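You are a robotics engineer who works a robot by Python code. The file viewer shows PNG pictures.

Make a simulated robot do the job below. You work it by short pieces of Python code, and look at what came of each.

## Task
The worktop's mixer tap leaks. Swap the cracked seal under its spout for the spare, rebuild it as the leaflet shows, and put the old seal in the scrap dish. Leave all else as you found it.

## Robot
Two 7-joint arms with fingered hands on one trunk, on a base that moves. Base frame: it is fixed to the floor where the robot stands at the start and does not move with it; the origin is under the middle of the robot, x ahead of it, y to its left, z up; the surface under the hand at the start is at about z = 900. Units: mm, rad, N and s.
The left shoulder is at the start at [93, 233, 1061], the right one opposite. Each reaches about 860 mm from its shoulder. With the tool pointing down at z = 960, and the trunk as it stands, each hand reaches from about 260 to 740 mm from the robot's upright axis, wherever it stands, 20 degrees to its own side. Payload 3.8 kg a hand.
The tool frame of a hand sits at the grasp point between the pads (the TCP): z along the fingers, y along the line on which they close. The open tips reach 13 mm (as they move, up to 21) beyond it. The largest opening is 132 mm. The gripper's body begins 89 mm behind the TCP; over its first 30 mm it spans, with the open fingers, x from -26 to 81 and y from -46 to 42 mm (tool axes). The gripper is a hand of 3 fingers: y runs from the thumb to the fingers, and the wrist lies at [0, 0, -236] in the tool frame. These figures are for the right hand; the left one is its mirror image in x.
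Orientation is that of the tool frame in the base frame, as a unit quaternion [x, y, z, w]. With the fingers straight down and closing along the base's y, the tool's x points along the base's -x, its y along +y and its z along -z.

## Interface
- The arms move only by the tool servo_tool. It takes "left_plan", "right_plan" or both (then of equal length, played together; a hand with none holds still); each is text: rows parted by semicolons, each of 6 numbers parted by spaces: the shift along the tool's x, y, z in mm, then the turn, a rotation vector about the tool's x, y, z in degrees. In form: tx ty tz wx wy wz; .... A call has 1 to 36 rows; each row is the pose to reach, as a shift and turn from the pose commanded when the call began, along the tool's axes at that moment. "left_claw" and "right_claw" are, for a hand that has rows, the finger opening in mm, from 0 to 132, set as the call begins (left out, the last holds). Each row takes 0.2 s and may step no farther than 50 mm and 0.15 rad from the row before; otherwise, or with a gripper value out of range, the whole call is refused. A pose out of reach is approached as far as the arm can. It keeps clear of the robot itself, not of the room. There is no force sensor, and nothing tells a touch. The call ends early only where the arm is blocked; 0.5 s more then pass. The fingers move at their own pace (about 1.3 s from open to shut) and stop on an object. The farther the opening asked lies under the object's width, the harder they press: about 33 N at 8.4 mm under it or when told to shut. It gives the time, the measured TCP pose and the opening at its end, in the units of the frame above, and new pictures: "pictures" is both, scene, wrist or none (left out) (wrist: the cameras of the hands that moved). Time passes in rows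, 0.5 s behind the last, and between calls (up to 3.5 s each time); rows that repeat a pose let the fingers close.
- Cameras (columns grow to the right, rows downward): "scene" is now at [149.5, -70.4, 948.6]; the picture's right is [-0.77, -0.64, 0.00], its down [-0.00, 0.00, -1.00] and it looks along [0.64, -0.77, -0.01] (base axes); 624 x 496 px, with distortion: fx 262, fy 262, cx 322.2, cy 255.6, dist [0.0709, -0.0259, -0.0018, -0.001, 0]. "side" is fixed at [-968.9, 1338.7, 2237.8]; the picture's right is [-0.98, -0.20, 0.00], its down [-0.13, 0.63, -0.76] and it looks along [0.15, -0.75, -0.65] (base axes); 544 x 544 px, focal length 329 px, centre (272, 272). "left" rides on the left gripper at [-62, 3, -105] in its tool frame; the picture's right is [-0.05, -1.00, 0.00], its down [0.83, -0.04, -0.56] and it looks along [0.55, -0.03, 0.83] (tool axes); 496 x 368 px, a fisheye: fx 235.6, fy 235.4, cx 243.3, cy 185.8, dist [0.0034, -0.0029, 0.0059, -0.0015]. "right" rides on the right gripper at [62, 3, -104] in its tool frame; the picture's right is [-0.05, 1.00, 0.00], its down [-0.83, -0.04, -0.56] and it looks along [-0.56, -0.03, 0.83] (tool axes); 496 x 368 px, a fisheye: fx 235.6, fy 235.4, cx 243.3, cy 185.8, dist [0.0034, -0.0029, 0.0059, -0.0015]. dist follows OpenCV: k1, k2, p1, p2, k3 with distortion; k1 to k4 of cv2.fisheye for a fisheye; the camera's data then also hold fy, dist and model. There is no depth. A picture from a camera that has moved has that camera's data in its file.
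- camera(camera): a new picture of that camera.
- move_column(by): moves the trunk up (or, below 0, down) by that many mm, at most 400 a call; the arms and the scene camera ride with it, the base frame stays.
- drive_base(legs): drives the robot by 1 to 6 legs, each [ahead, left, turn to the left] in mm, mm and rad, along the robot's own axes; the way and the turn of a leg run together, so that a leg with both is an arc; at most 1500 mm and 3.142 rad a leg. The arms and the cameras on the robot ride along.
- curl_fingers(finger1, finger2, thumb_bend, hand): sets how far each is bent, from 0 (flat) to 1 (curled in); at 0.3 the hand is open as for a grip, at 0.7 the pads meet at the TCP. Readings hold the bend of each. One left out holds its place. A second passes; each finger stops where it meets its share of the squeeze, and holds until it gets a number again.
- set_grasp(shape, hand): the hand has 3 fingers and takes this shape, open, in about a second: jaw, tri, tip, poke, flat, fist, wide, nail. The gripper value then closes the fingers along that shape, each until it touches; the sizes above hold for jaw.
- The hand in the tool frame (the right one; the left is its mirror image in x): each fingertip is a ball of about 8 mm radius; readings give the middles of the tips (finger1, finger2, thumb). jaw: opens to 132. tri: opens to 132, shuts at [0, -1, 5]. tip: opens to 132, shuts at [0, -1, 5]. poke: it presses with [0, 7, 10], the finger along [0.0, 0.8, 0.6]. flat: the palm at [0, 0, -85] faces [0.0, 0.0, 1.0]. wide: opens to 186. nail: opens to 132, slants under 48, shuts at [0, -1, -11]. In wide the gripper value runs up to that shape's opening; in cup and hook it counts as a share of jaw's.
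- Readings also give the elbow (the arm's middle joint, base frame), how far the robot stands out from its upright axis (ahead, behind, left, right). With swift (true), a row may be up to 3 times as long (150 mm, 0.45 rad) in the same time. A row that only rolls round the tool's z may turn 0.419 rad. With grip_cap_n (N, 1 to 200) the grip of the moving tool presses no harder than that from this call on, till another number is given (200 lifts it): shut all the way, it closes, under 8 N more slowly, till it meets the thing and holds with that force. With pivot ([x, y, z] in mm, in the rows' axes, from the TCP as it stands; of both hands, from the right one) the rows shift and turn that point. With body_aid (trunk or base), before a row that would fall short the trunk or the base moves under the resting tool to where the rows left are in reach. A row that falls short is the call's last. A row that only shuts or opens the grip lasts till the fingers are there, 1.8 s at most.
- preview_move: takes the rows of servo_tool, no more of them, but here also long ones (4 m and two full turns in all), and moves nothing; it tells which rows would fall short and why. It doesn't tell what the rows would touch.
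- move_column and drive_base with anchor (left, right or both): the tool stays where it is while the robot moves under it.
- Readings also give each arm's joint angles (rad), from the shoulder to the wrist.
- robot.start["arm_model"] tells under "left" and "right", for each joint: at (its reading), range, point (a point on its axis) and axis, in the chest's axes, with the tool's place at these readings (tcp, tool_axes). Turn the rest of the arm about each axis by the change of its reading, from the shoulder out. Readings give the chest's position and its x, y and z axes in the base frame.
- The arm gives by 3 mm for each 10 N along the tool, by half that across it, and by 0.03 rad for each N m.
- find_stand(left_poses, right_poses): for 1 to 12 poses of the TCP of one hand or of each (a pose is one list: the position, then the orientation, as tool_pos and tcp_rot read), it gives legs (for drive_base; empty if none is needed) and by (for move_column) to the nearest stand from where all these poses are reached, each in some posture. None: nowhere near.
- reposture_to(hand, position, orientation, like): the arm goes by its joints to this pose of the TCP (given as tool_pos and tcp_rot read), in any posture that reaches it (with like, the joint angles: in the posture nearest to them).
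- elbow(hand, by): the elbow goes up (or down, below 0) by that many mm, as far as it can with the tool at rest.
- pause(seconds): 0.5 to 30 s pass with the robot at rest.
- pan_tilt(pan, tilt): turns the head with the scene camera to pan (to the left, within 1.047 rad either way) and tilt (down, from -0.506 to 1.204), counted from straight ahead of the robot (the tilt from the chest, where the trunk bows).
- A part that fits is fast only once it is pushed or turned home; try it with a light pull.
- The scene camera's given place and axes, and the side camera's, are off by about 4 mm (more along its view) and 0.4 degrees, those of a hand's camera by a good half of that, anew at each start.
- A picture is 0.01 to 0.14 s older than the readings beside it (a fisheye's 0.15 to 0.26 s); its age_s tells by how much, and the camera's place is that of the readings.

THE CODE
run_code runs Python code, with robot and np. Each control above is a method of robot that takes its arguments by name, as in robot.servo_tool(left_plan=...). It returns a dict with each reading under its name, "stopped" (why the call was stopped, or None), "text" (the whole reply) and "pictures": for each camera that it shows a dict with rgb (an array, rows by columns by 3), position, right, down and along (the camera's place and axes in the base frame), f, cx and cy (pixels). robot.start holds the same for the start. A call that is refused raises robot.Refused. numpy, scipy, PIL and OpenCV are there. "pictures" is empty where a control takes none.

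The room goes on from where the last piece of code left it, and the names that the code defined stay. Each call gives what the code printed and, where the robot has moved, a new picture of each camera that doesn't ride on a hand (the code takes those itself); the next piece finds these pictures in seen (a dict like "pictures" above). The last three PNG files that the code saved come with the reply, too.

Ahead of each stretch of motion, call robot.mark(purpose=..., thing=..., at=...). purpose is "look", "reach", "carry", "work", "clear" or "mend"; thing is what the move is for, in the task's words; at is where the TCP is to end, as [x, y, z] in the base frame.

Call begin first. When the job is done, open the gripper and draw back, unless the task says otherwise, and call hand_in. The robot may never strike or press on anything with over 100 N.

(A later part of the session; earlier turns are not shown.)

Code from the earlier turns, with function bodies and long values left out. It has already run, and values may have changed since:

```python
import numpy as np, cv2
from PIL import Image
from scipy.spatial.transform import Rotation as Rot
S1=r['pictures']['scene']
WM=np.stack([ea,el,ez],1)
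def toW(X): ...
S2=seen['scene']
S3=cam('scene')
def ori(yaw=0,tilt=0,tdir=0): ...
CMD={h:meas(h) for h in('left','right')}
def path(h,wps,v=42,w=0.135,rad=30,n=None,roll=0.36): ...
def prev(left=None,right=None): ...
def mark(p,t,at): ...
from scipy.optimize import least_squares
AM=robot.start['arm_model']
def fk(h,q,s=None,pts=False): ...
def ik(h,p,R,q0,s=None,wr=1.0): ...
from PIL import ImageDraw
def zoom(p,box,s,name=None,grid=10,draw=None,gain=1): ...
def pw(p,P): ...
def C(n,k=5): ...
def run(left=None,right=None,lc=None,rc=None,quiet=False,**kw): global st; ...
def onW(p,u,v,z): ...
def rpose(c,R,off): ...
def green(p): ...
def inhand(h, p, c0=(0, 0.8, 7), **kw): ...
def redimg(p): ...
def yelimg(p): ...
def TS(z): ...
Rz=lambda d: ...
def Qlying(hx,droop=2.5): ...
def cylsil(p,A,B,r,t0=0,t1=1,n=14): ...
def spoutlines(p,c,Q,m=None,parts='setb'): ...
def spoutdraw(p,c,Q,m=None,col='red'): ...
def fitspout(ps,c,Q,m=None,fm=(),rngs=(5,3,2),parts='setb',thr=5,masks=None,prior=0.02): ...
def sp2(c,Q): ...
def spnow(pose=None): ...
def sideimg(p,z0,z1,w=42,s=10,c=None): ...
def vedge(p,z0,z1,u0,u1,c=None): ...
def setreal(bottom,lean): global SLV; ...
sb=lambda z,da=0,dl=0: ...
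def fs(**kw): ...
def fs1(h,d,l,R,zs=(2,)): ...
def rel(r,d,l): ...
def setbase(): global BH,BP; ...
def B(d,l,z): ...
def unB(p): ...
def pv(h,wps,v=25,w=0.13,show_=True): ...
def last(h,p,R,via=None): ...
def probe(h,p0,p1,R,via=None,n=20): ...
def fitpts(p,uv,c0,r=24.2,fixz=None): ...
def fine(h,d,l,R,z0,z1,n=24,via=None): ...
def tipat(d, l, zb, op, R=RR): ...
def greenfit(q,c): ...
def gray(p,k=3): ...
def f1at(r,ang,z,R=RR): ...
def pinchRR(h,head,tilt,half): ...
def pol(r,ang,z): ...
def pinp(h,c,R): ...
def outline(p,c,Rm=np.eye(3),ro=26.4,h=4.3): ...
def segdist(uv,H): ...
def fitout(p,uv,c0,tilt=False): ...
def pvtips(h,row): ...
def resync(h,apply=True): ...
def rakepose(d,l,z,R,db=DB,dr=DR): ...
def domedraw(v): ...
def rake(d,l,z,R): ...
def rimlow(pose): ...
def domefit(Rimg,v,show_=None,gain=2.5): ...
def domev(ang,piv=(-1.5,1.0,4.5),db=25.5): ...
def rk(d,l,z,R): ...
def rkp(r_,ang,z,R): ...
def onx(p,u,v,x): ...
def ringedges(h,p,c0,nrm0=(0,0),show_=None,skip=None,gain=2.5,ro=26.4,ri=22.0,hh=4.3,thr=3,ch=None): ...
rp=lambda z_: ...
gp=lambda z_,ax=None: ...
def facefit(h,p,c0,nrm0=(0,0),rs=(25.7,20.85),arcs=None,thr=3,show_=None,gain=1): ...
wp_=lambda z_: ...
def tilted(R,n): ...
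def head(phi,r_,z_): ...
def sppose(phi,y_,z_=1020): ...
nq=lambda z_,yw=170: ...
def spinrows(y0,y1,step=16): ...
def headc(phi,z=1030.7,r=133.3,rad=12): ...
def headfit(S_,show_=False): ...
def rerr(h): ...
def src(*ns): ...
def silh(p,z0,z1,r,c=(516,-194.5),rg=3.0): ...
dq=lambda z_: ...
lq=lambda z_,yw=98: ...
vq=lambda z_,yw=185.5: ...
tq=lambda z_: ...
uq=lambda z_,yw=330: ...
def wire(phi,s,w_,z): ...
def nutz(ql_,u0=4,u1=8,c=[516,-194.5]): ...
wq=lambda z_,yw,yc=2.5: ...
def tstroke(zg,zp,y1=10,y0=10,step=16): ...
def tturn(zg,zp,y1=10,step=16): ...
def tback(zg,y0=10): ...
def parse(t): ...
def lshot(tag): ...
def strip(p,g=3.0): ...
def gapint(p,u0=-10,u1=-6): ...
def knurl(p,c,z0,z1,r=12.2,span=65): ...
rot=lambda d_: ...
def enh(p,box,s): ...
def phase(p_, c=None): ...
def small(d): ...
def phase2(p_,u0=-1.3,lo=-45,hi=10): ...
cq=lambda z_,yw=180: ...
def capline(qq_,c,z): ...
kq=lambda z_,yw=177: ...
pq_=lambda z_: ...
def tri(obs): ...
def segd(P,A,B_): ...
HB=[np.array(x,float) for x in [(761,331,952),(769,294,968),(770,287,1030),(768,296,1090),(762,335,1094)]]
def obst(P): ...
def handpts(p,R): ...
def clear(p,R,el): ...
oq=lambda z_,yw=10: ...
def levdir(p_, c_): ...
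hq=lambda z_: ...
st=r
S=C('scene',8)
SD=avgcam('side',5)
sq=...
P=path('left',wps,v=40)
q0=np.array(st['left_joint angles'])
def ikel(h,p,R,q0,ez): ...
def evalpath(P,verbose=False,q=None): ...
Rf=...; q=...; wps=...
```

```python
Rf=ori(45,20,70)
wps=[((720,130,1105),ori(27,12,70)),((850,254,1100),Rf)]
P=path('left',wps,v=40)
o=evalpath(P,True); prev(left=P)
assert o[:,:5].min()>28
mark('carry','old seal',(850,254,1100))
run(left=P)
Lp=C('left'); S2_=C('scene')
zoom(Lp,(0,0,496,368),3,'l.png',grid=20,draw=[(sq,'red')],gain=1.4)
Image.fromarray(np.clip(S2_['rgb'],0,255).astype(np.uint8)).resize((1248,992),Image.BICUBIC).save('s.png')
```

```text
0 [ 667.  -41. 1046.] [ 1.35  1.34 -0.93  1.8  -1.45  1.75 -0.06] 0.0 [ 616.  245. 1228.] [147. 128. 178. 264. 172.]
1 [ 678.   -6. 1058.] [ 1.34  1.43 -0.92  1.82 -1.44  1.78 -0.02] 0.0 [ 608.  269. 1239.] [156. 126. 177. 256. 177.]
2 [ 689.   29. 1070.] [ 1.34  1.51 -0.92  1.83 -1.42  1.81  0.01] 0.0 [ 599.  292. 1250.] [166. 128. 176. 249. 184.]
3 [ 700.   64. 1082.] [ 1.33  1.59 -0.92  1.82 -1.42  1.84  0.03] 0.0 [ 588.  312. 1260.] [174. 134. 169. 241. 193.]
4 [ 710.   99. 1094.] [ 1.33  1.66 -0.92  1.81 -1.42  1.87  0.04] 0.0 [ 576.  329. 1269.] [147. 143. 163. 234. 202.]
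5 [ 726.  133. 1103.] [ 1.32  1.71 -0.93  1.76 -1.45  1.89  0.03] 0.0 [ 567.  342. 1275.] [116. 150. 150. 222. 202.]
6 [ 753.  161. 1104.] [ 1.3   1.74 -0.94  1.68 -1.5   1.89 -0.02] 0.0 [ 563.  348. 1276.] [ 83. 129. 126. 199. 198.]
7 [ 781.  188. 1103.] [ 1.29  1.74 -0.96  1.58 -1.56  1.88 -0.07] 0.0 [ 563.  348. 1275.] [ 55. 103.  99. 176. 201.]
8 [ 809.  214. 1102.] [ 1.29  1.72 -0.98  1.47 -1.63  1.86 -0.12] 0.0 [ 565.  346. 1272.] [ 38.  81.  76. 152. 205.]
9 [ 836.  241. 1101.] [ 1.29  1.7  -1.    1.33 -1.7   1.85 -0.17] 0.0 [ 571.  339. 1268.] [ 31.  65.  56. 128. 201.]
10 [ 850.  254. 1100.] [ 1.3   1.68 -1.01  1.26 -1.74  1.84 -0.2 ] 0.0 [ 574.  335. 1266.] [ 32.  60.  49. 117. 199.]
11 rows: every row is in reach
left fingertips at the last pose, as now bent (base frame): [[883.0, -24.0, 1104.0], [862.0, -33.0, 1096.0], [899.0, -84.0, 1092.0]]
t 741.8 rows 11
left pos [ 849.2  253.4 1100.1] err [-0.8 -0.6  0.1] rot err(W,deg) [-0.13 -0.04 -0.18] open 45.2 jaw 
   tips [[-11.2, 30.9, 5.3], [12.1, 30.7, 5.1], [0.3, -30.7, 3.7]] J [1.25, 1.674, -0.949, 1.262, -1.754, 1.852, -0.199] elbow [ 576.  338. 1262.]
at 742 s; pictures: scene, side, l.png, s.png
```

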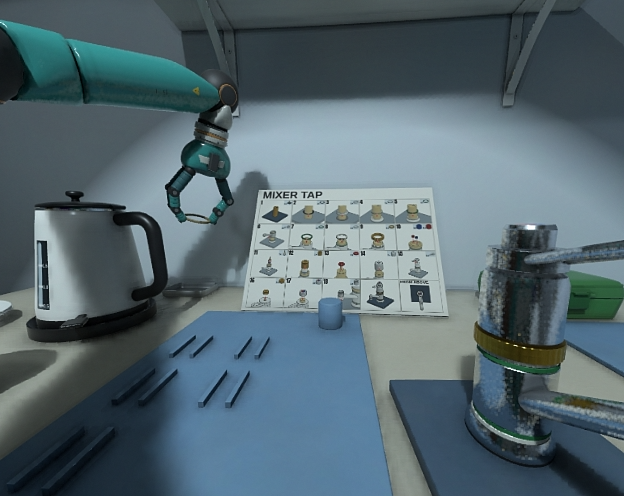

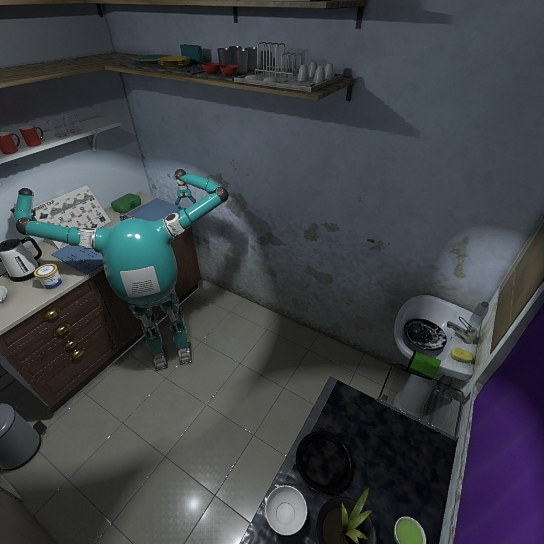

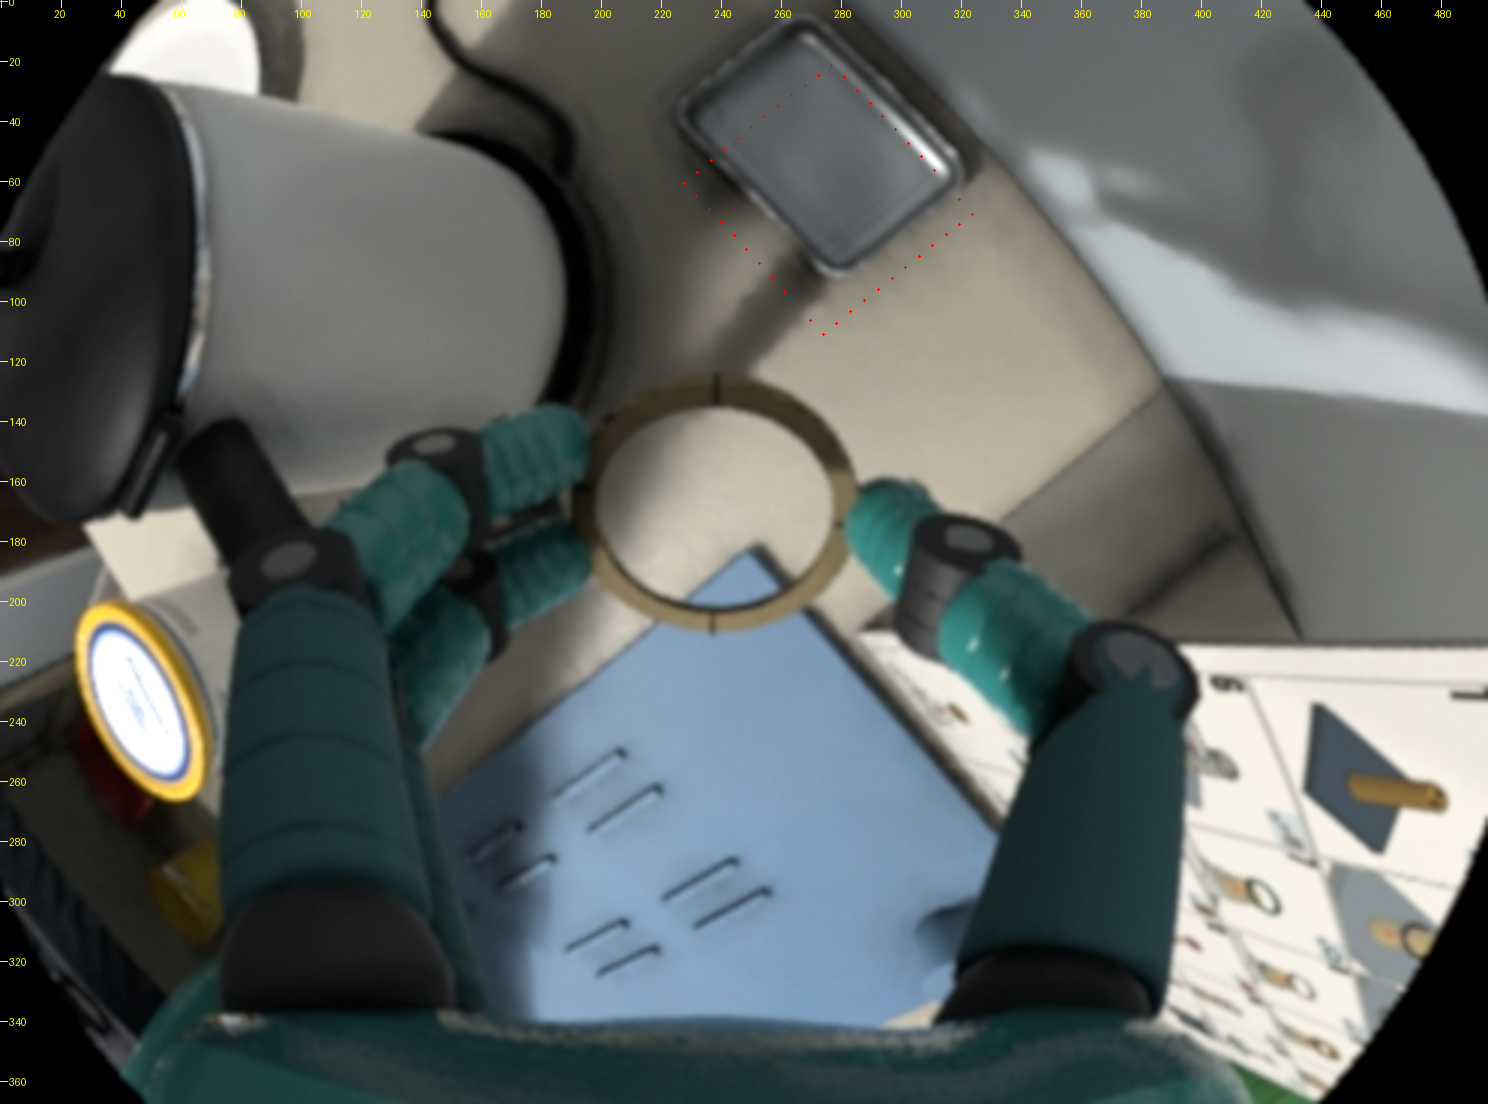

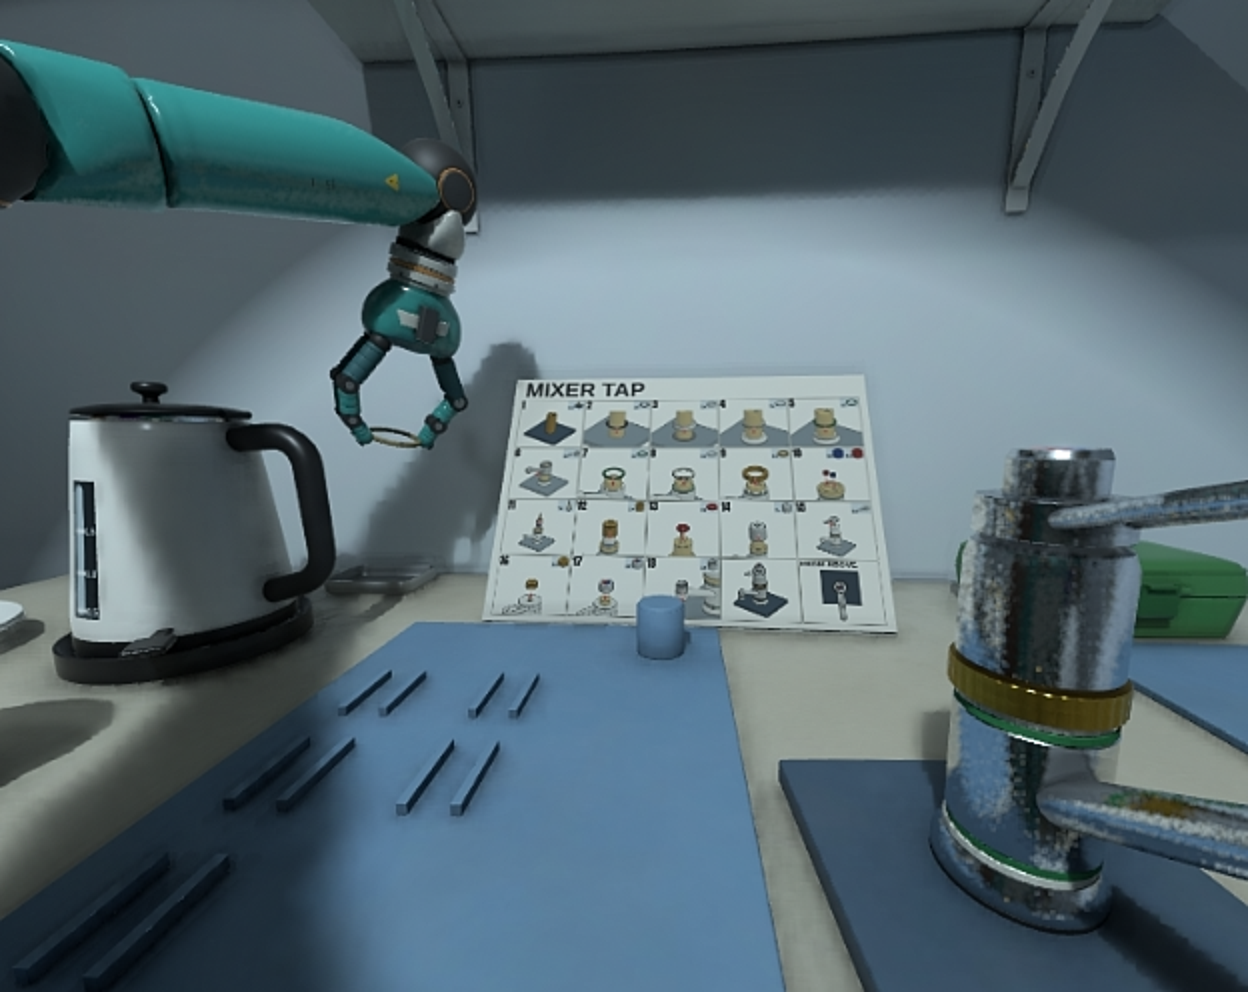

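```python
names=['S0','S1','S2','S3','S4','S5','Sc','Sn','S_a','S_b','S_0','S_old']
ims=[Image.fromarray(np.clip(globals()[n]['rgb'],0,255).astype(np.uint8)) for n in names]
M=Image.new('RGB',(624*3,496*2))
for i,im in enumerate(ims[:6]):
    M.paste(im,((i%3)*624,(i//3)*496)); ImageDraw.Draw(M).text(((i%3)*624+5,(i//3)*496+5),names[i],fill='yellow')
M.save('m1.png')
M=Image.new('RGB',(624*3,496*2))
for i,im in enumerate(ims[6:]):
    M.paste(im,((i%3)*624,(i//3)*496)); ImageDraw.Draw(M).text(((i%3)*624+5,(i//3)*496+5),names[6+i],fill='yellow')
M.save('m2.png')
zoom(robot.start['pictures']['side'],(0,150,240,340),8,'sd.png',gain=1.2)
```

```text
at 742 s; pictures: m1.png, m2.png, sd.png
```

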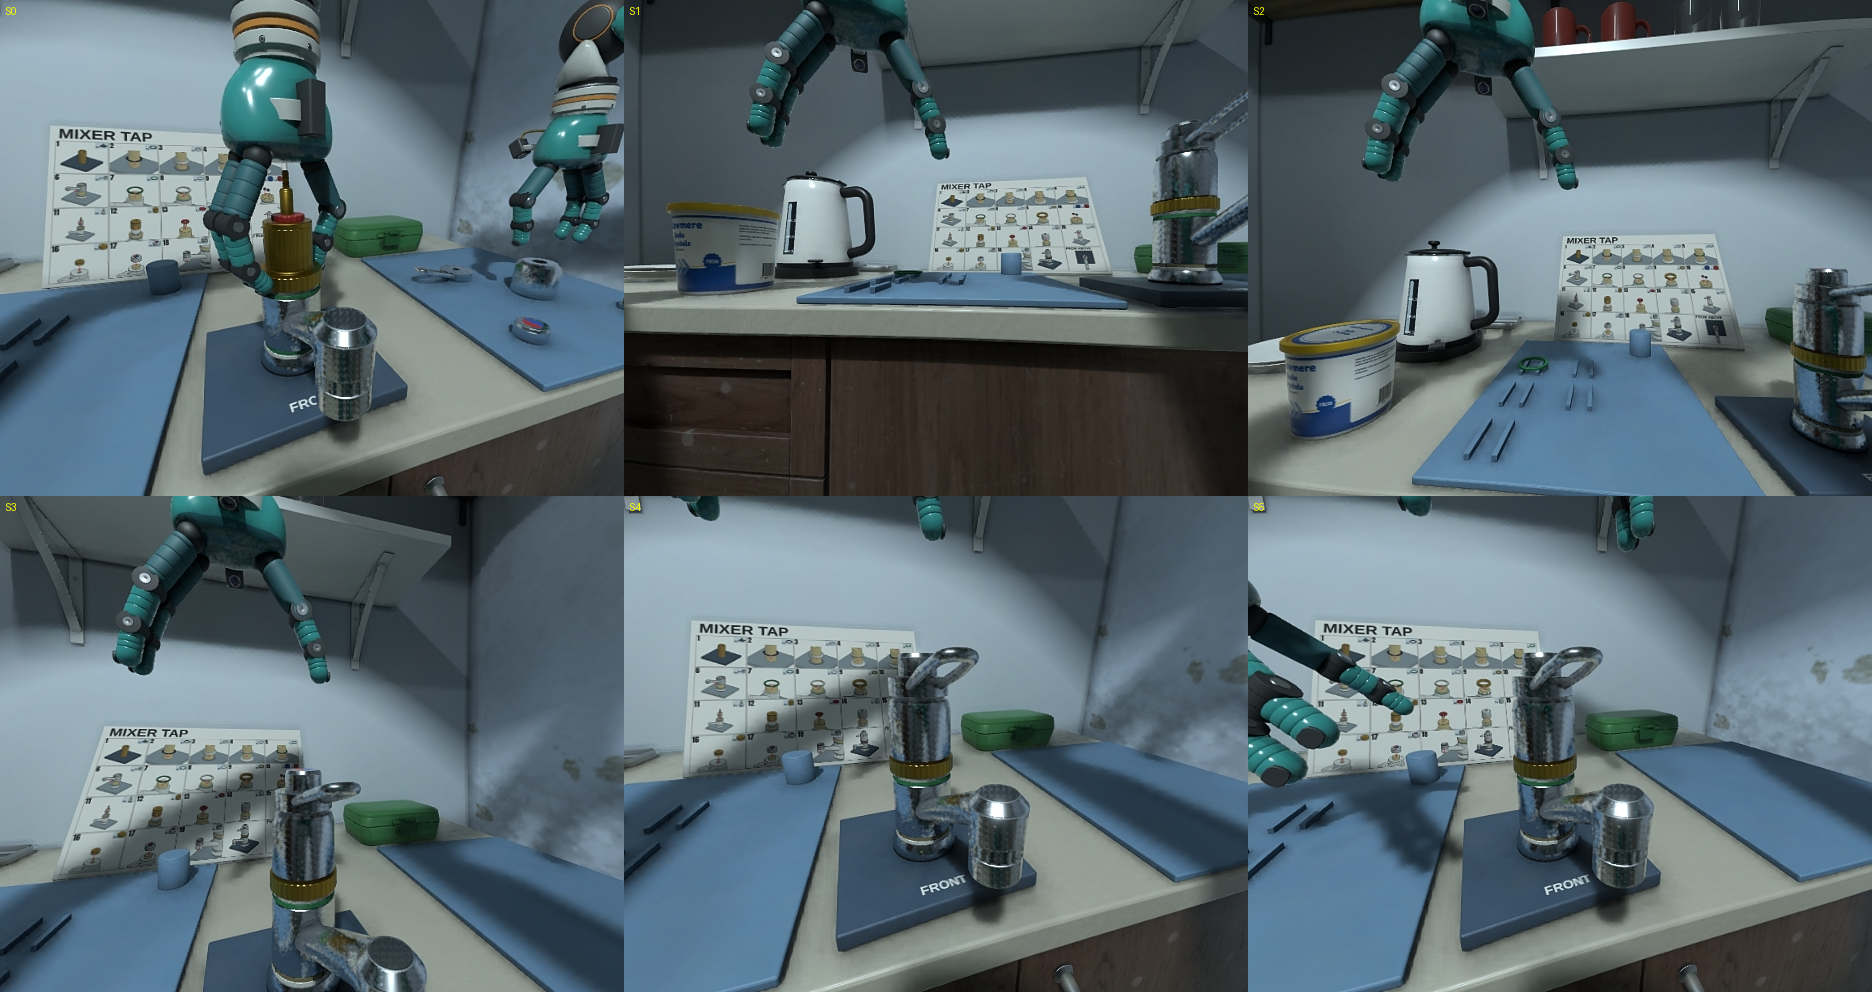

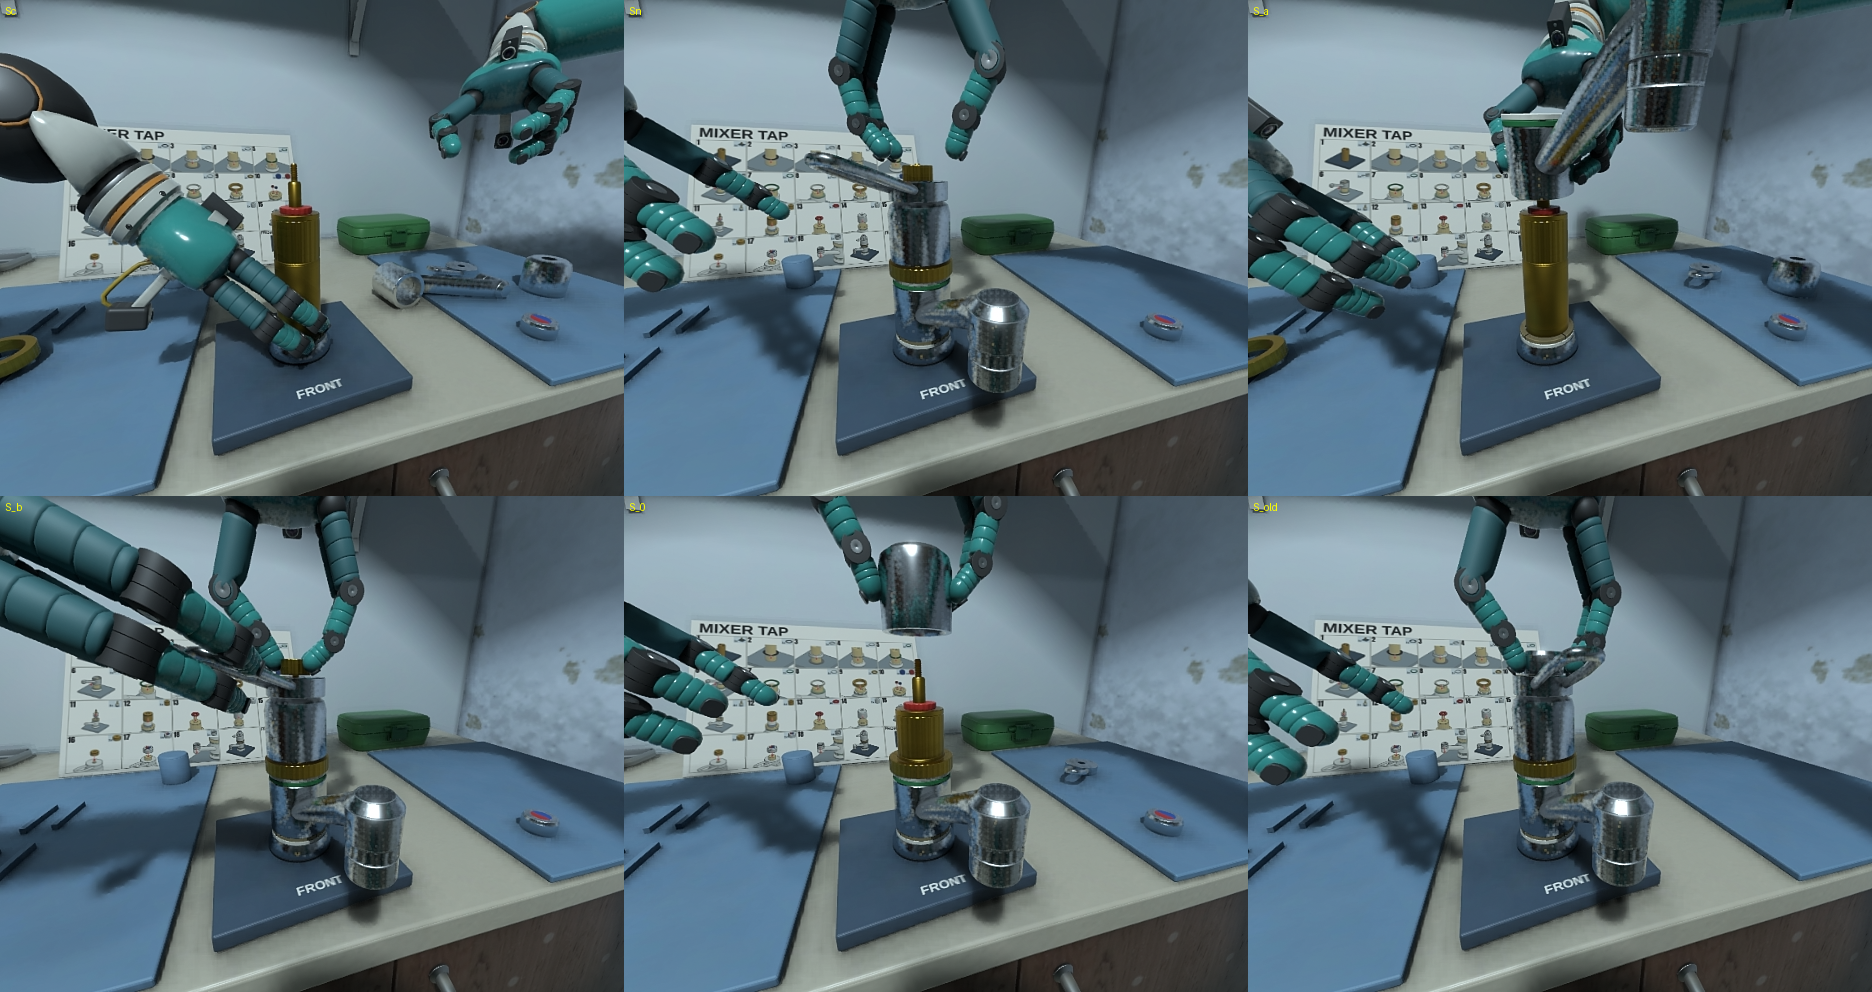

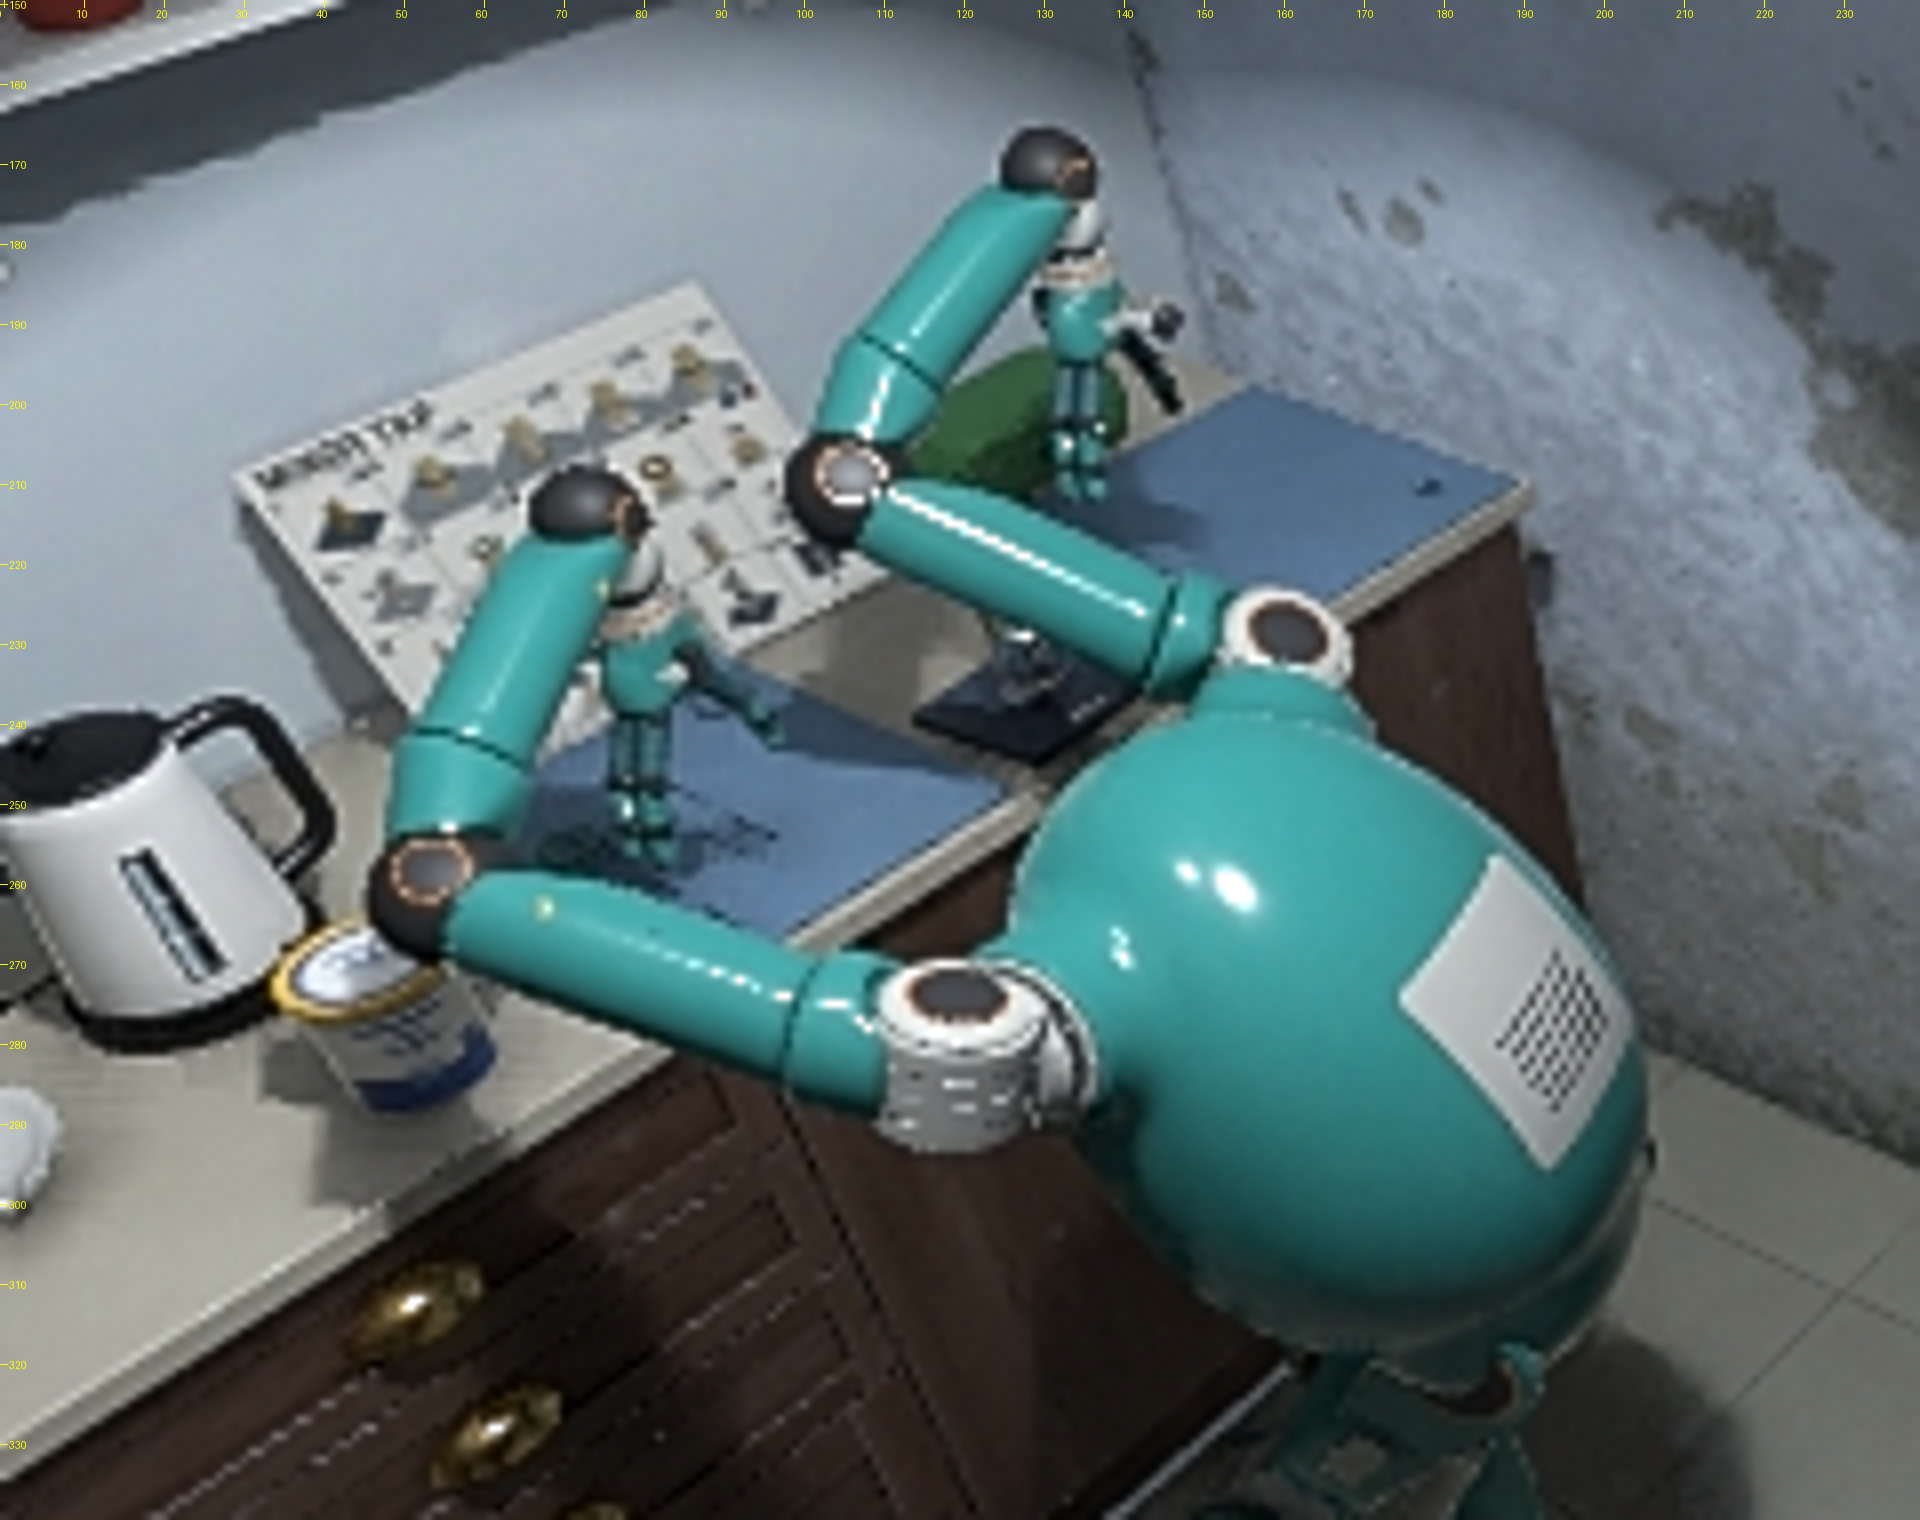

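```python
a=zoom(S1,(0,235,110,305),8,gain=1.2); b=zoom(S2,(0,315,110,395),8,gain=1.2); c=zoom(S2_,(0,270,80,345),8,gain=1.2); d=zoom(SD,(0,270,50,320),12,gain=1.0)
M=Image.new('RGB',(1780,1260)); M.paste(a,(0,0)); M.paste(b,(890,0)); M.paste(c,(0,650)); M.paste(d,(890,650)); M.save('m1.png')
a=zoom(Lp,(20,0,130,60),8,gain=0.9); b=zoom(Lp,(210,0,340,110),8,gain=1.5)
M=Image.new('RGB',(1930,900)); M.paste(a,(0,0)); M.paste(b,(890,0)); M.save('m2.png')
print(onW(SD,7,292,915).round(),onW(SD,0,301,915).round(),onW(SD,0,285,915).round())
for n in ['L','L0','L1','L2','LA','Lc','Ln','L_a','Lx','Lq','LA0','LA1','LA2','LF','LF2','LF3','cL1','PL1','PL2']:
    p_=globals()[n]; print(n,toW(p_['position']).round(),toW(p_['along']).round(2),pw(p_,[[700,640,910]]).round(),pw(p_,[[950,345,910]]).round())
```

```text
[667. 563. 915.] [623. 622. 915.] [766. 554. 915.]
L [ 593.  217. 1145.] [-0.41 -0.38 -0.83] [[  59. -151.]] [[ 370. -171.]]
L0 [ 470.  173. 1163.] [-0.51 -0.22 -0.83] [[  20. -125.]] [[ 267. -223.]]
L1 [ 593. -134. 1292.] [-0.55 -0.03 -0.83] [[-40.  64.]] [[ 19. -70.]]
L2 [ 509.   53. 1080.] [ 0.02 -0.98 -0.19] [[148. 305.]] [[656.   1.]]
LA [ 724. -105. 1140.] [ 0.95  0.03 -0.32] [[589.  99.]] [[471. 122.]]
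Lc [506. -75. 973.] [ 0.13 -0.97 -0.2 ] [[-161.  377.]] [[673. 143.]]
Ln [ 512.   56. 1080.] [ 0.03 -0.98 -0.19] [[147. 308.]] [[655.  -1.]]
L_a [ 503.   45. 1039.] [ 0.13 -0.97 -0.2 ] [[199. 213.]] [[687. 104.]]
Lx [ 454. -182. 1168.] [ 0.55 -0.06 -0.83] [[537. 176.]] [[452. 261.]]
Lq [ 562.   21. 1200.] [-0.56 -0.03 -0.83] [[-50.  44.]] [[  46. -130.]]
LA0 [ 425.  -46. 1077.] [ 0.03 -0.99  0.1 ] [[-492.  392.]] [[655. 106.]]
LA1 [ 425.  -46. 1077.] [ 0.03 -0.99  0.1 ] [[-492.  392.]] [[655. 106.]]
LA2 [ 425.  -46. 1077.] [ 0.03 -0.99  0.1 ] [[-492.  392.]] [[655. 106.]]
LF [ 425.  -46. 1077.] [ 0.03 -0.99  0.1 ] [[-492.  392.]] [[655. 106.]]
LF2 [ 425.  -46. 1077.] [ 0.03 -0.99  0.1 ] [[-492.  392.]] [[655. 106.]]
LF3 [ 425.  -46. 1077.] [ 0.03 -0.99  0.1 ] [[-492.  392.]] [[655. 106.]]
cL1 [ 595. -136. 1292.] [-0.55 -0.03 -0.83] [[-42.  66.]] [[ 17. -68.]]
PL1 [ 452. -194. 1115.] [ 0.56  0.03 -0.83] [[523. 228.]] [[427. 301.]]
PL2 [ 505.   61. 1080.] [ 0.07 -0.99 -0.11] [[ 52. 361.]] [[666.  23.]]
at 742 s; pictures: m1.png, m2.png
```

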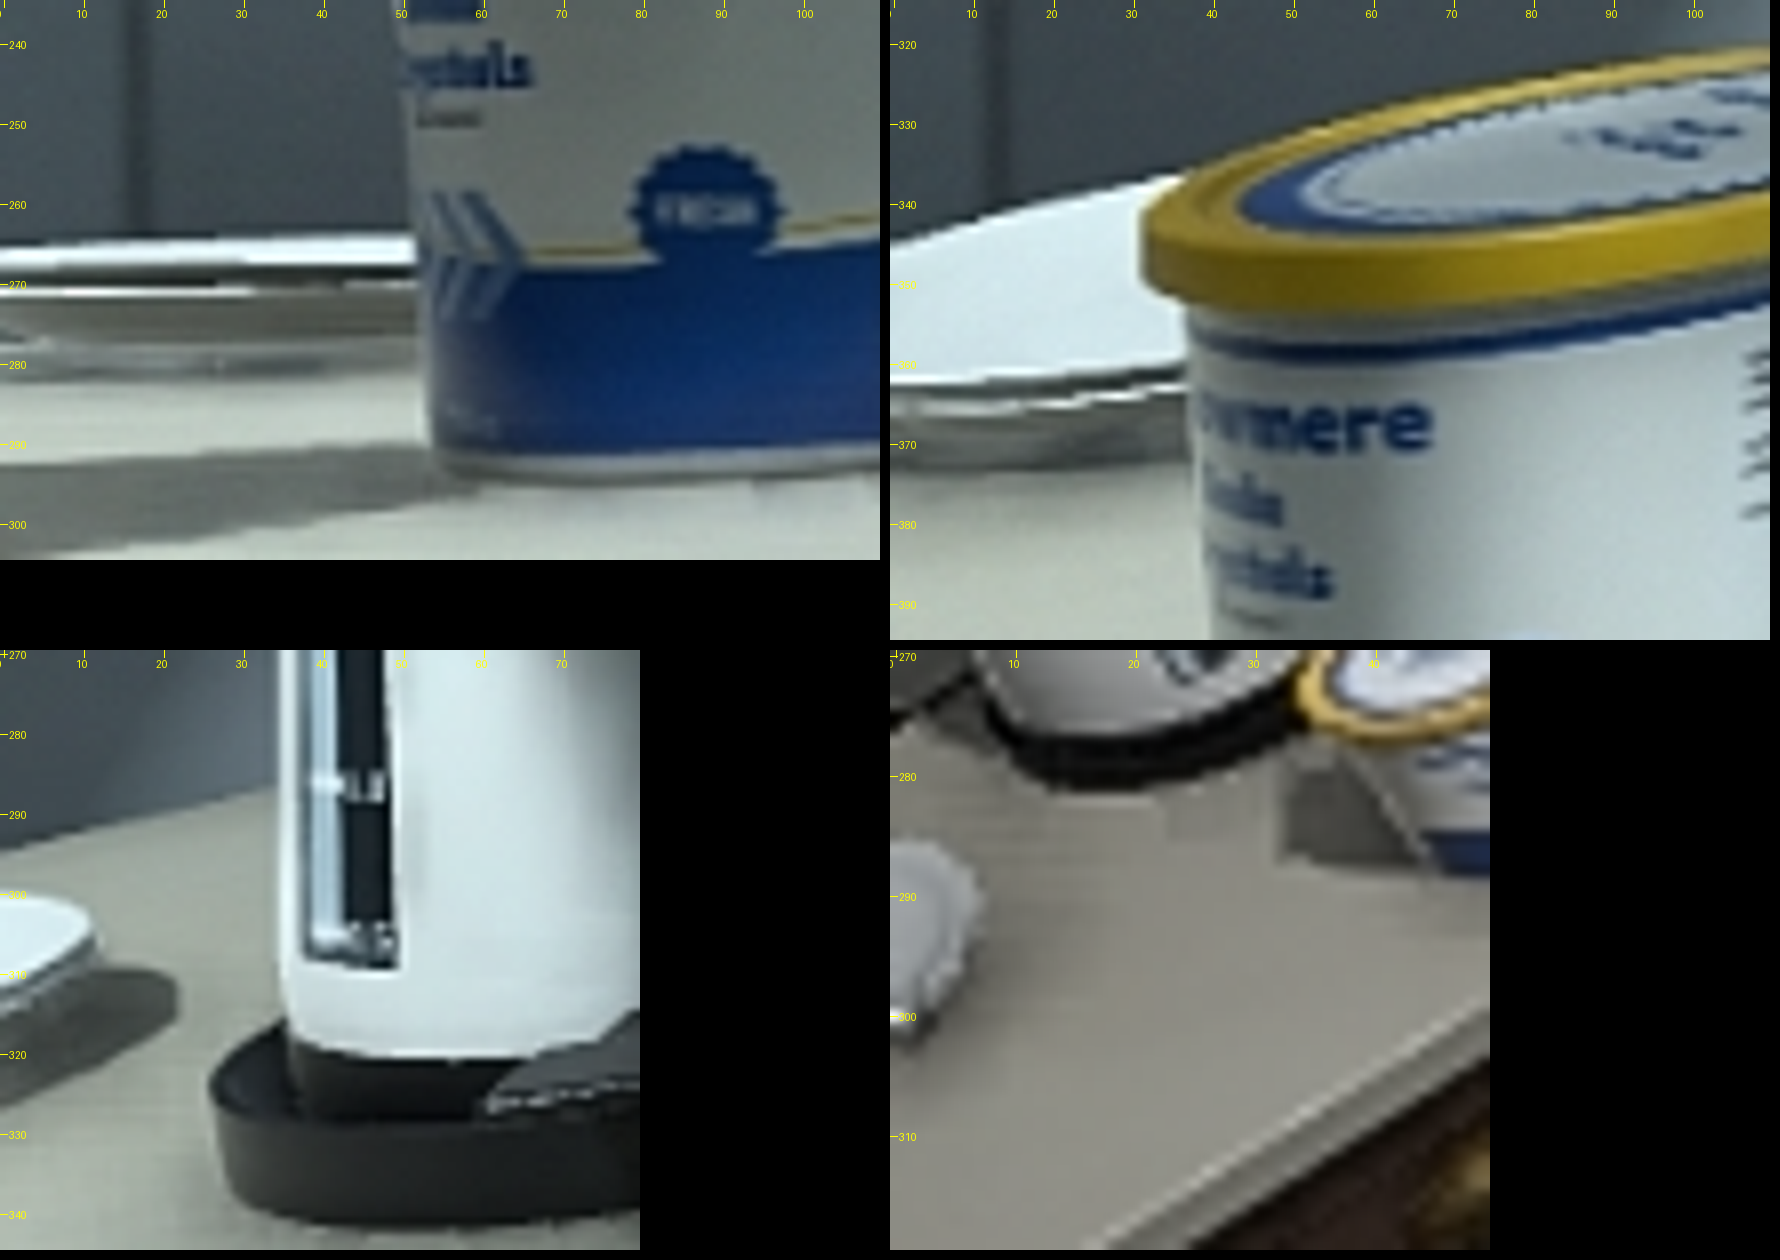

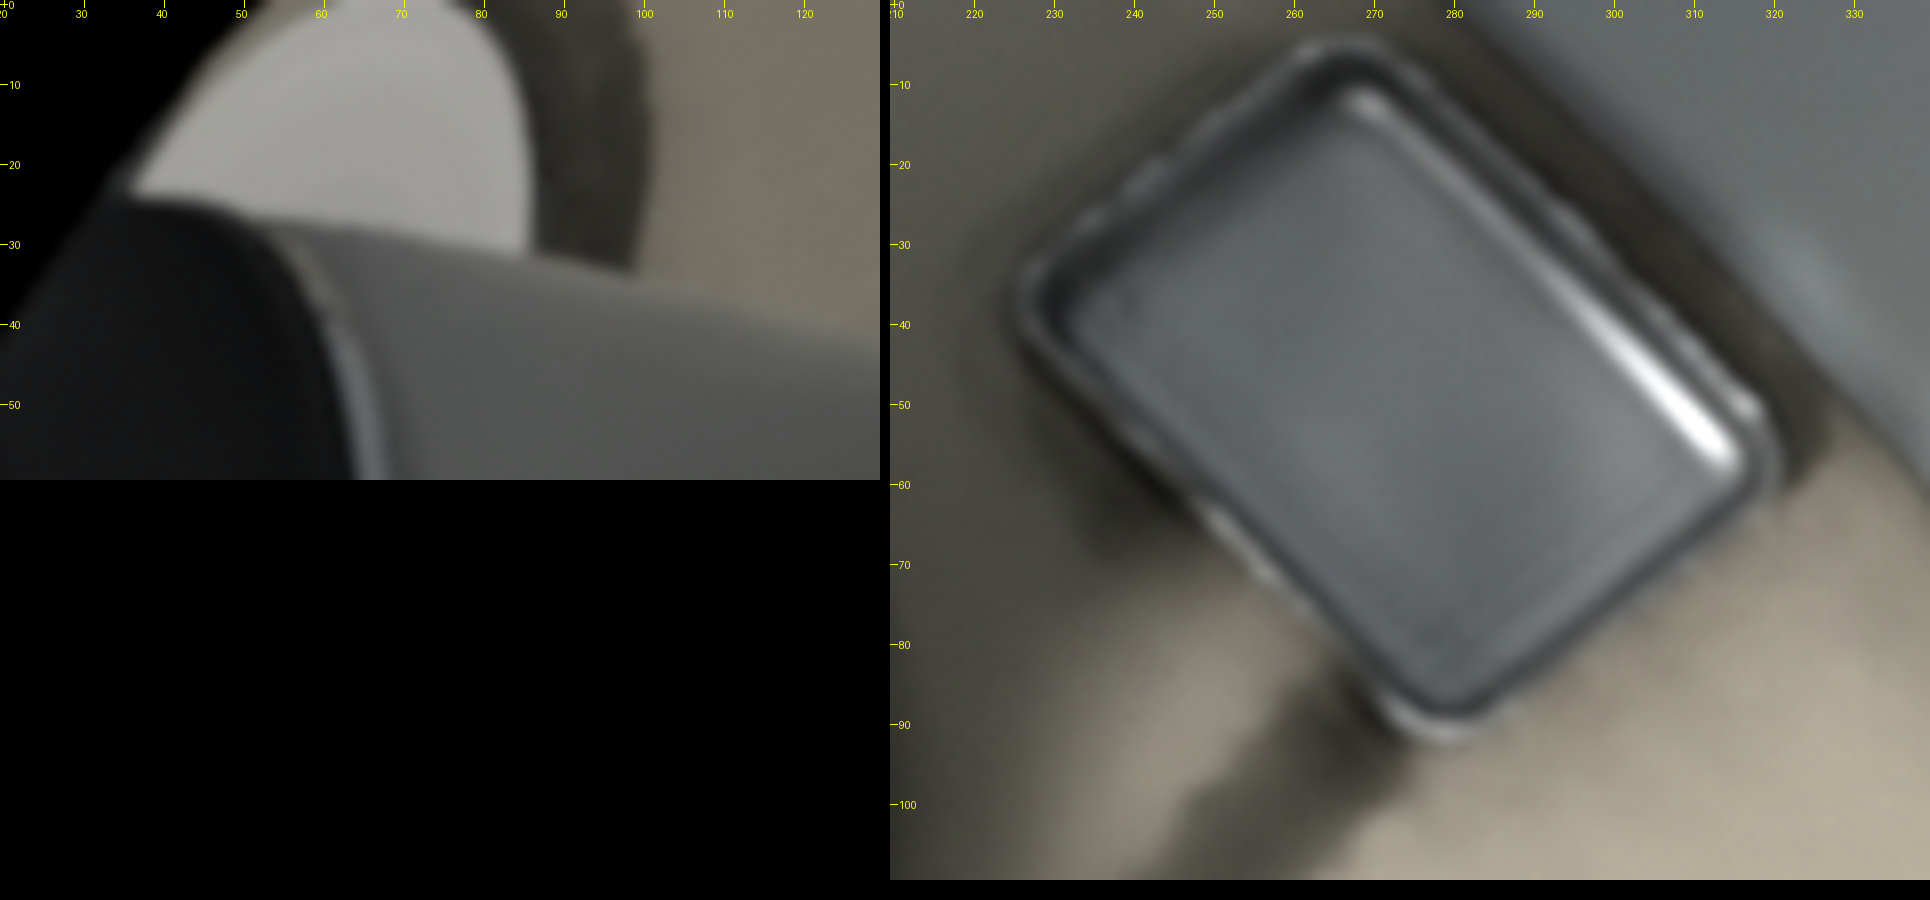

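```python
import cv2
print('cabinet corner',onW(SD,52,415,0).round())
def ortho(p,z=905,a0=380,a1=1080,l0=-1000,l1=1000,s=2.2,gain=1.2):
    A,Lg=np.meshgrid(np.arange(a1,a0,-s),np.arange(l1,l0,-s),indexing='ij')
    Pw=np.stack([A.ravel(),Lg.ravel(),np.full(A.size,z)],1)
    uv=pw(p,Pw); d=(Pw@WM.T-p['position']); c=d@p['along']/np.linalg.norm(d,axis=1)
    uv[c<0.3]=-50
    im=cv2.remap(np.clip(p['rgb']*gain,0,255).astype(np.uint8),uv[:,0].reshape(A.shape).astype(np.float32),uv[:,1].reshape(A.shape).astype(np.float32),cv2.INTER_CUBIC)
    im=Image.fromarray(im); d=ImageDraw.Draw(im)
    for l in range(-(-l0//100)*100,l1,100): d.text(((l1-l)/s-8,2),str(l),fill='yellow'); d.line([((l1-l)/s,12),((l1-l)/s,18)],fill='yellow')
    for a in range(-(-a0//100)*100,a1,100): d.text((2,(a1-a)/s-5),str(a),fill='yellow')
    return im
ims=[ortho(x) for x in (SD,robot.start['pictures']['side'],S2_,Lp,S2,S3)]
w,h=ims[0].size; M=Image.new('RGB',(2*w,3*h))
for i,im in enumerate(ims): M.paste(im,((i%2)*w,(i//2)*h))
M.save('m1.png')
ortho(Lp,z=920,a0=860,a1=1060,l0=240,l1=440,s=0.2,gain=1.6).save('m2.png')
```

```text
cabinet corner [511. 795.   0.]
at 742 s; pictures: m1.png, m2.png
```

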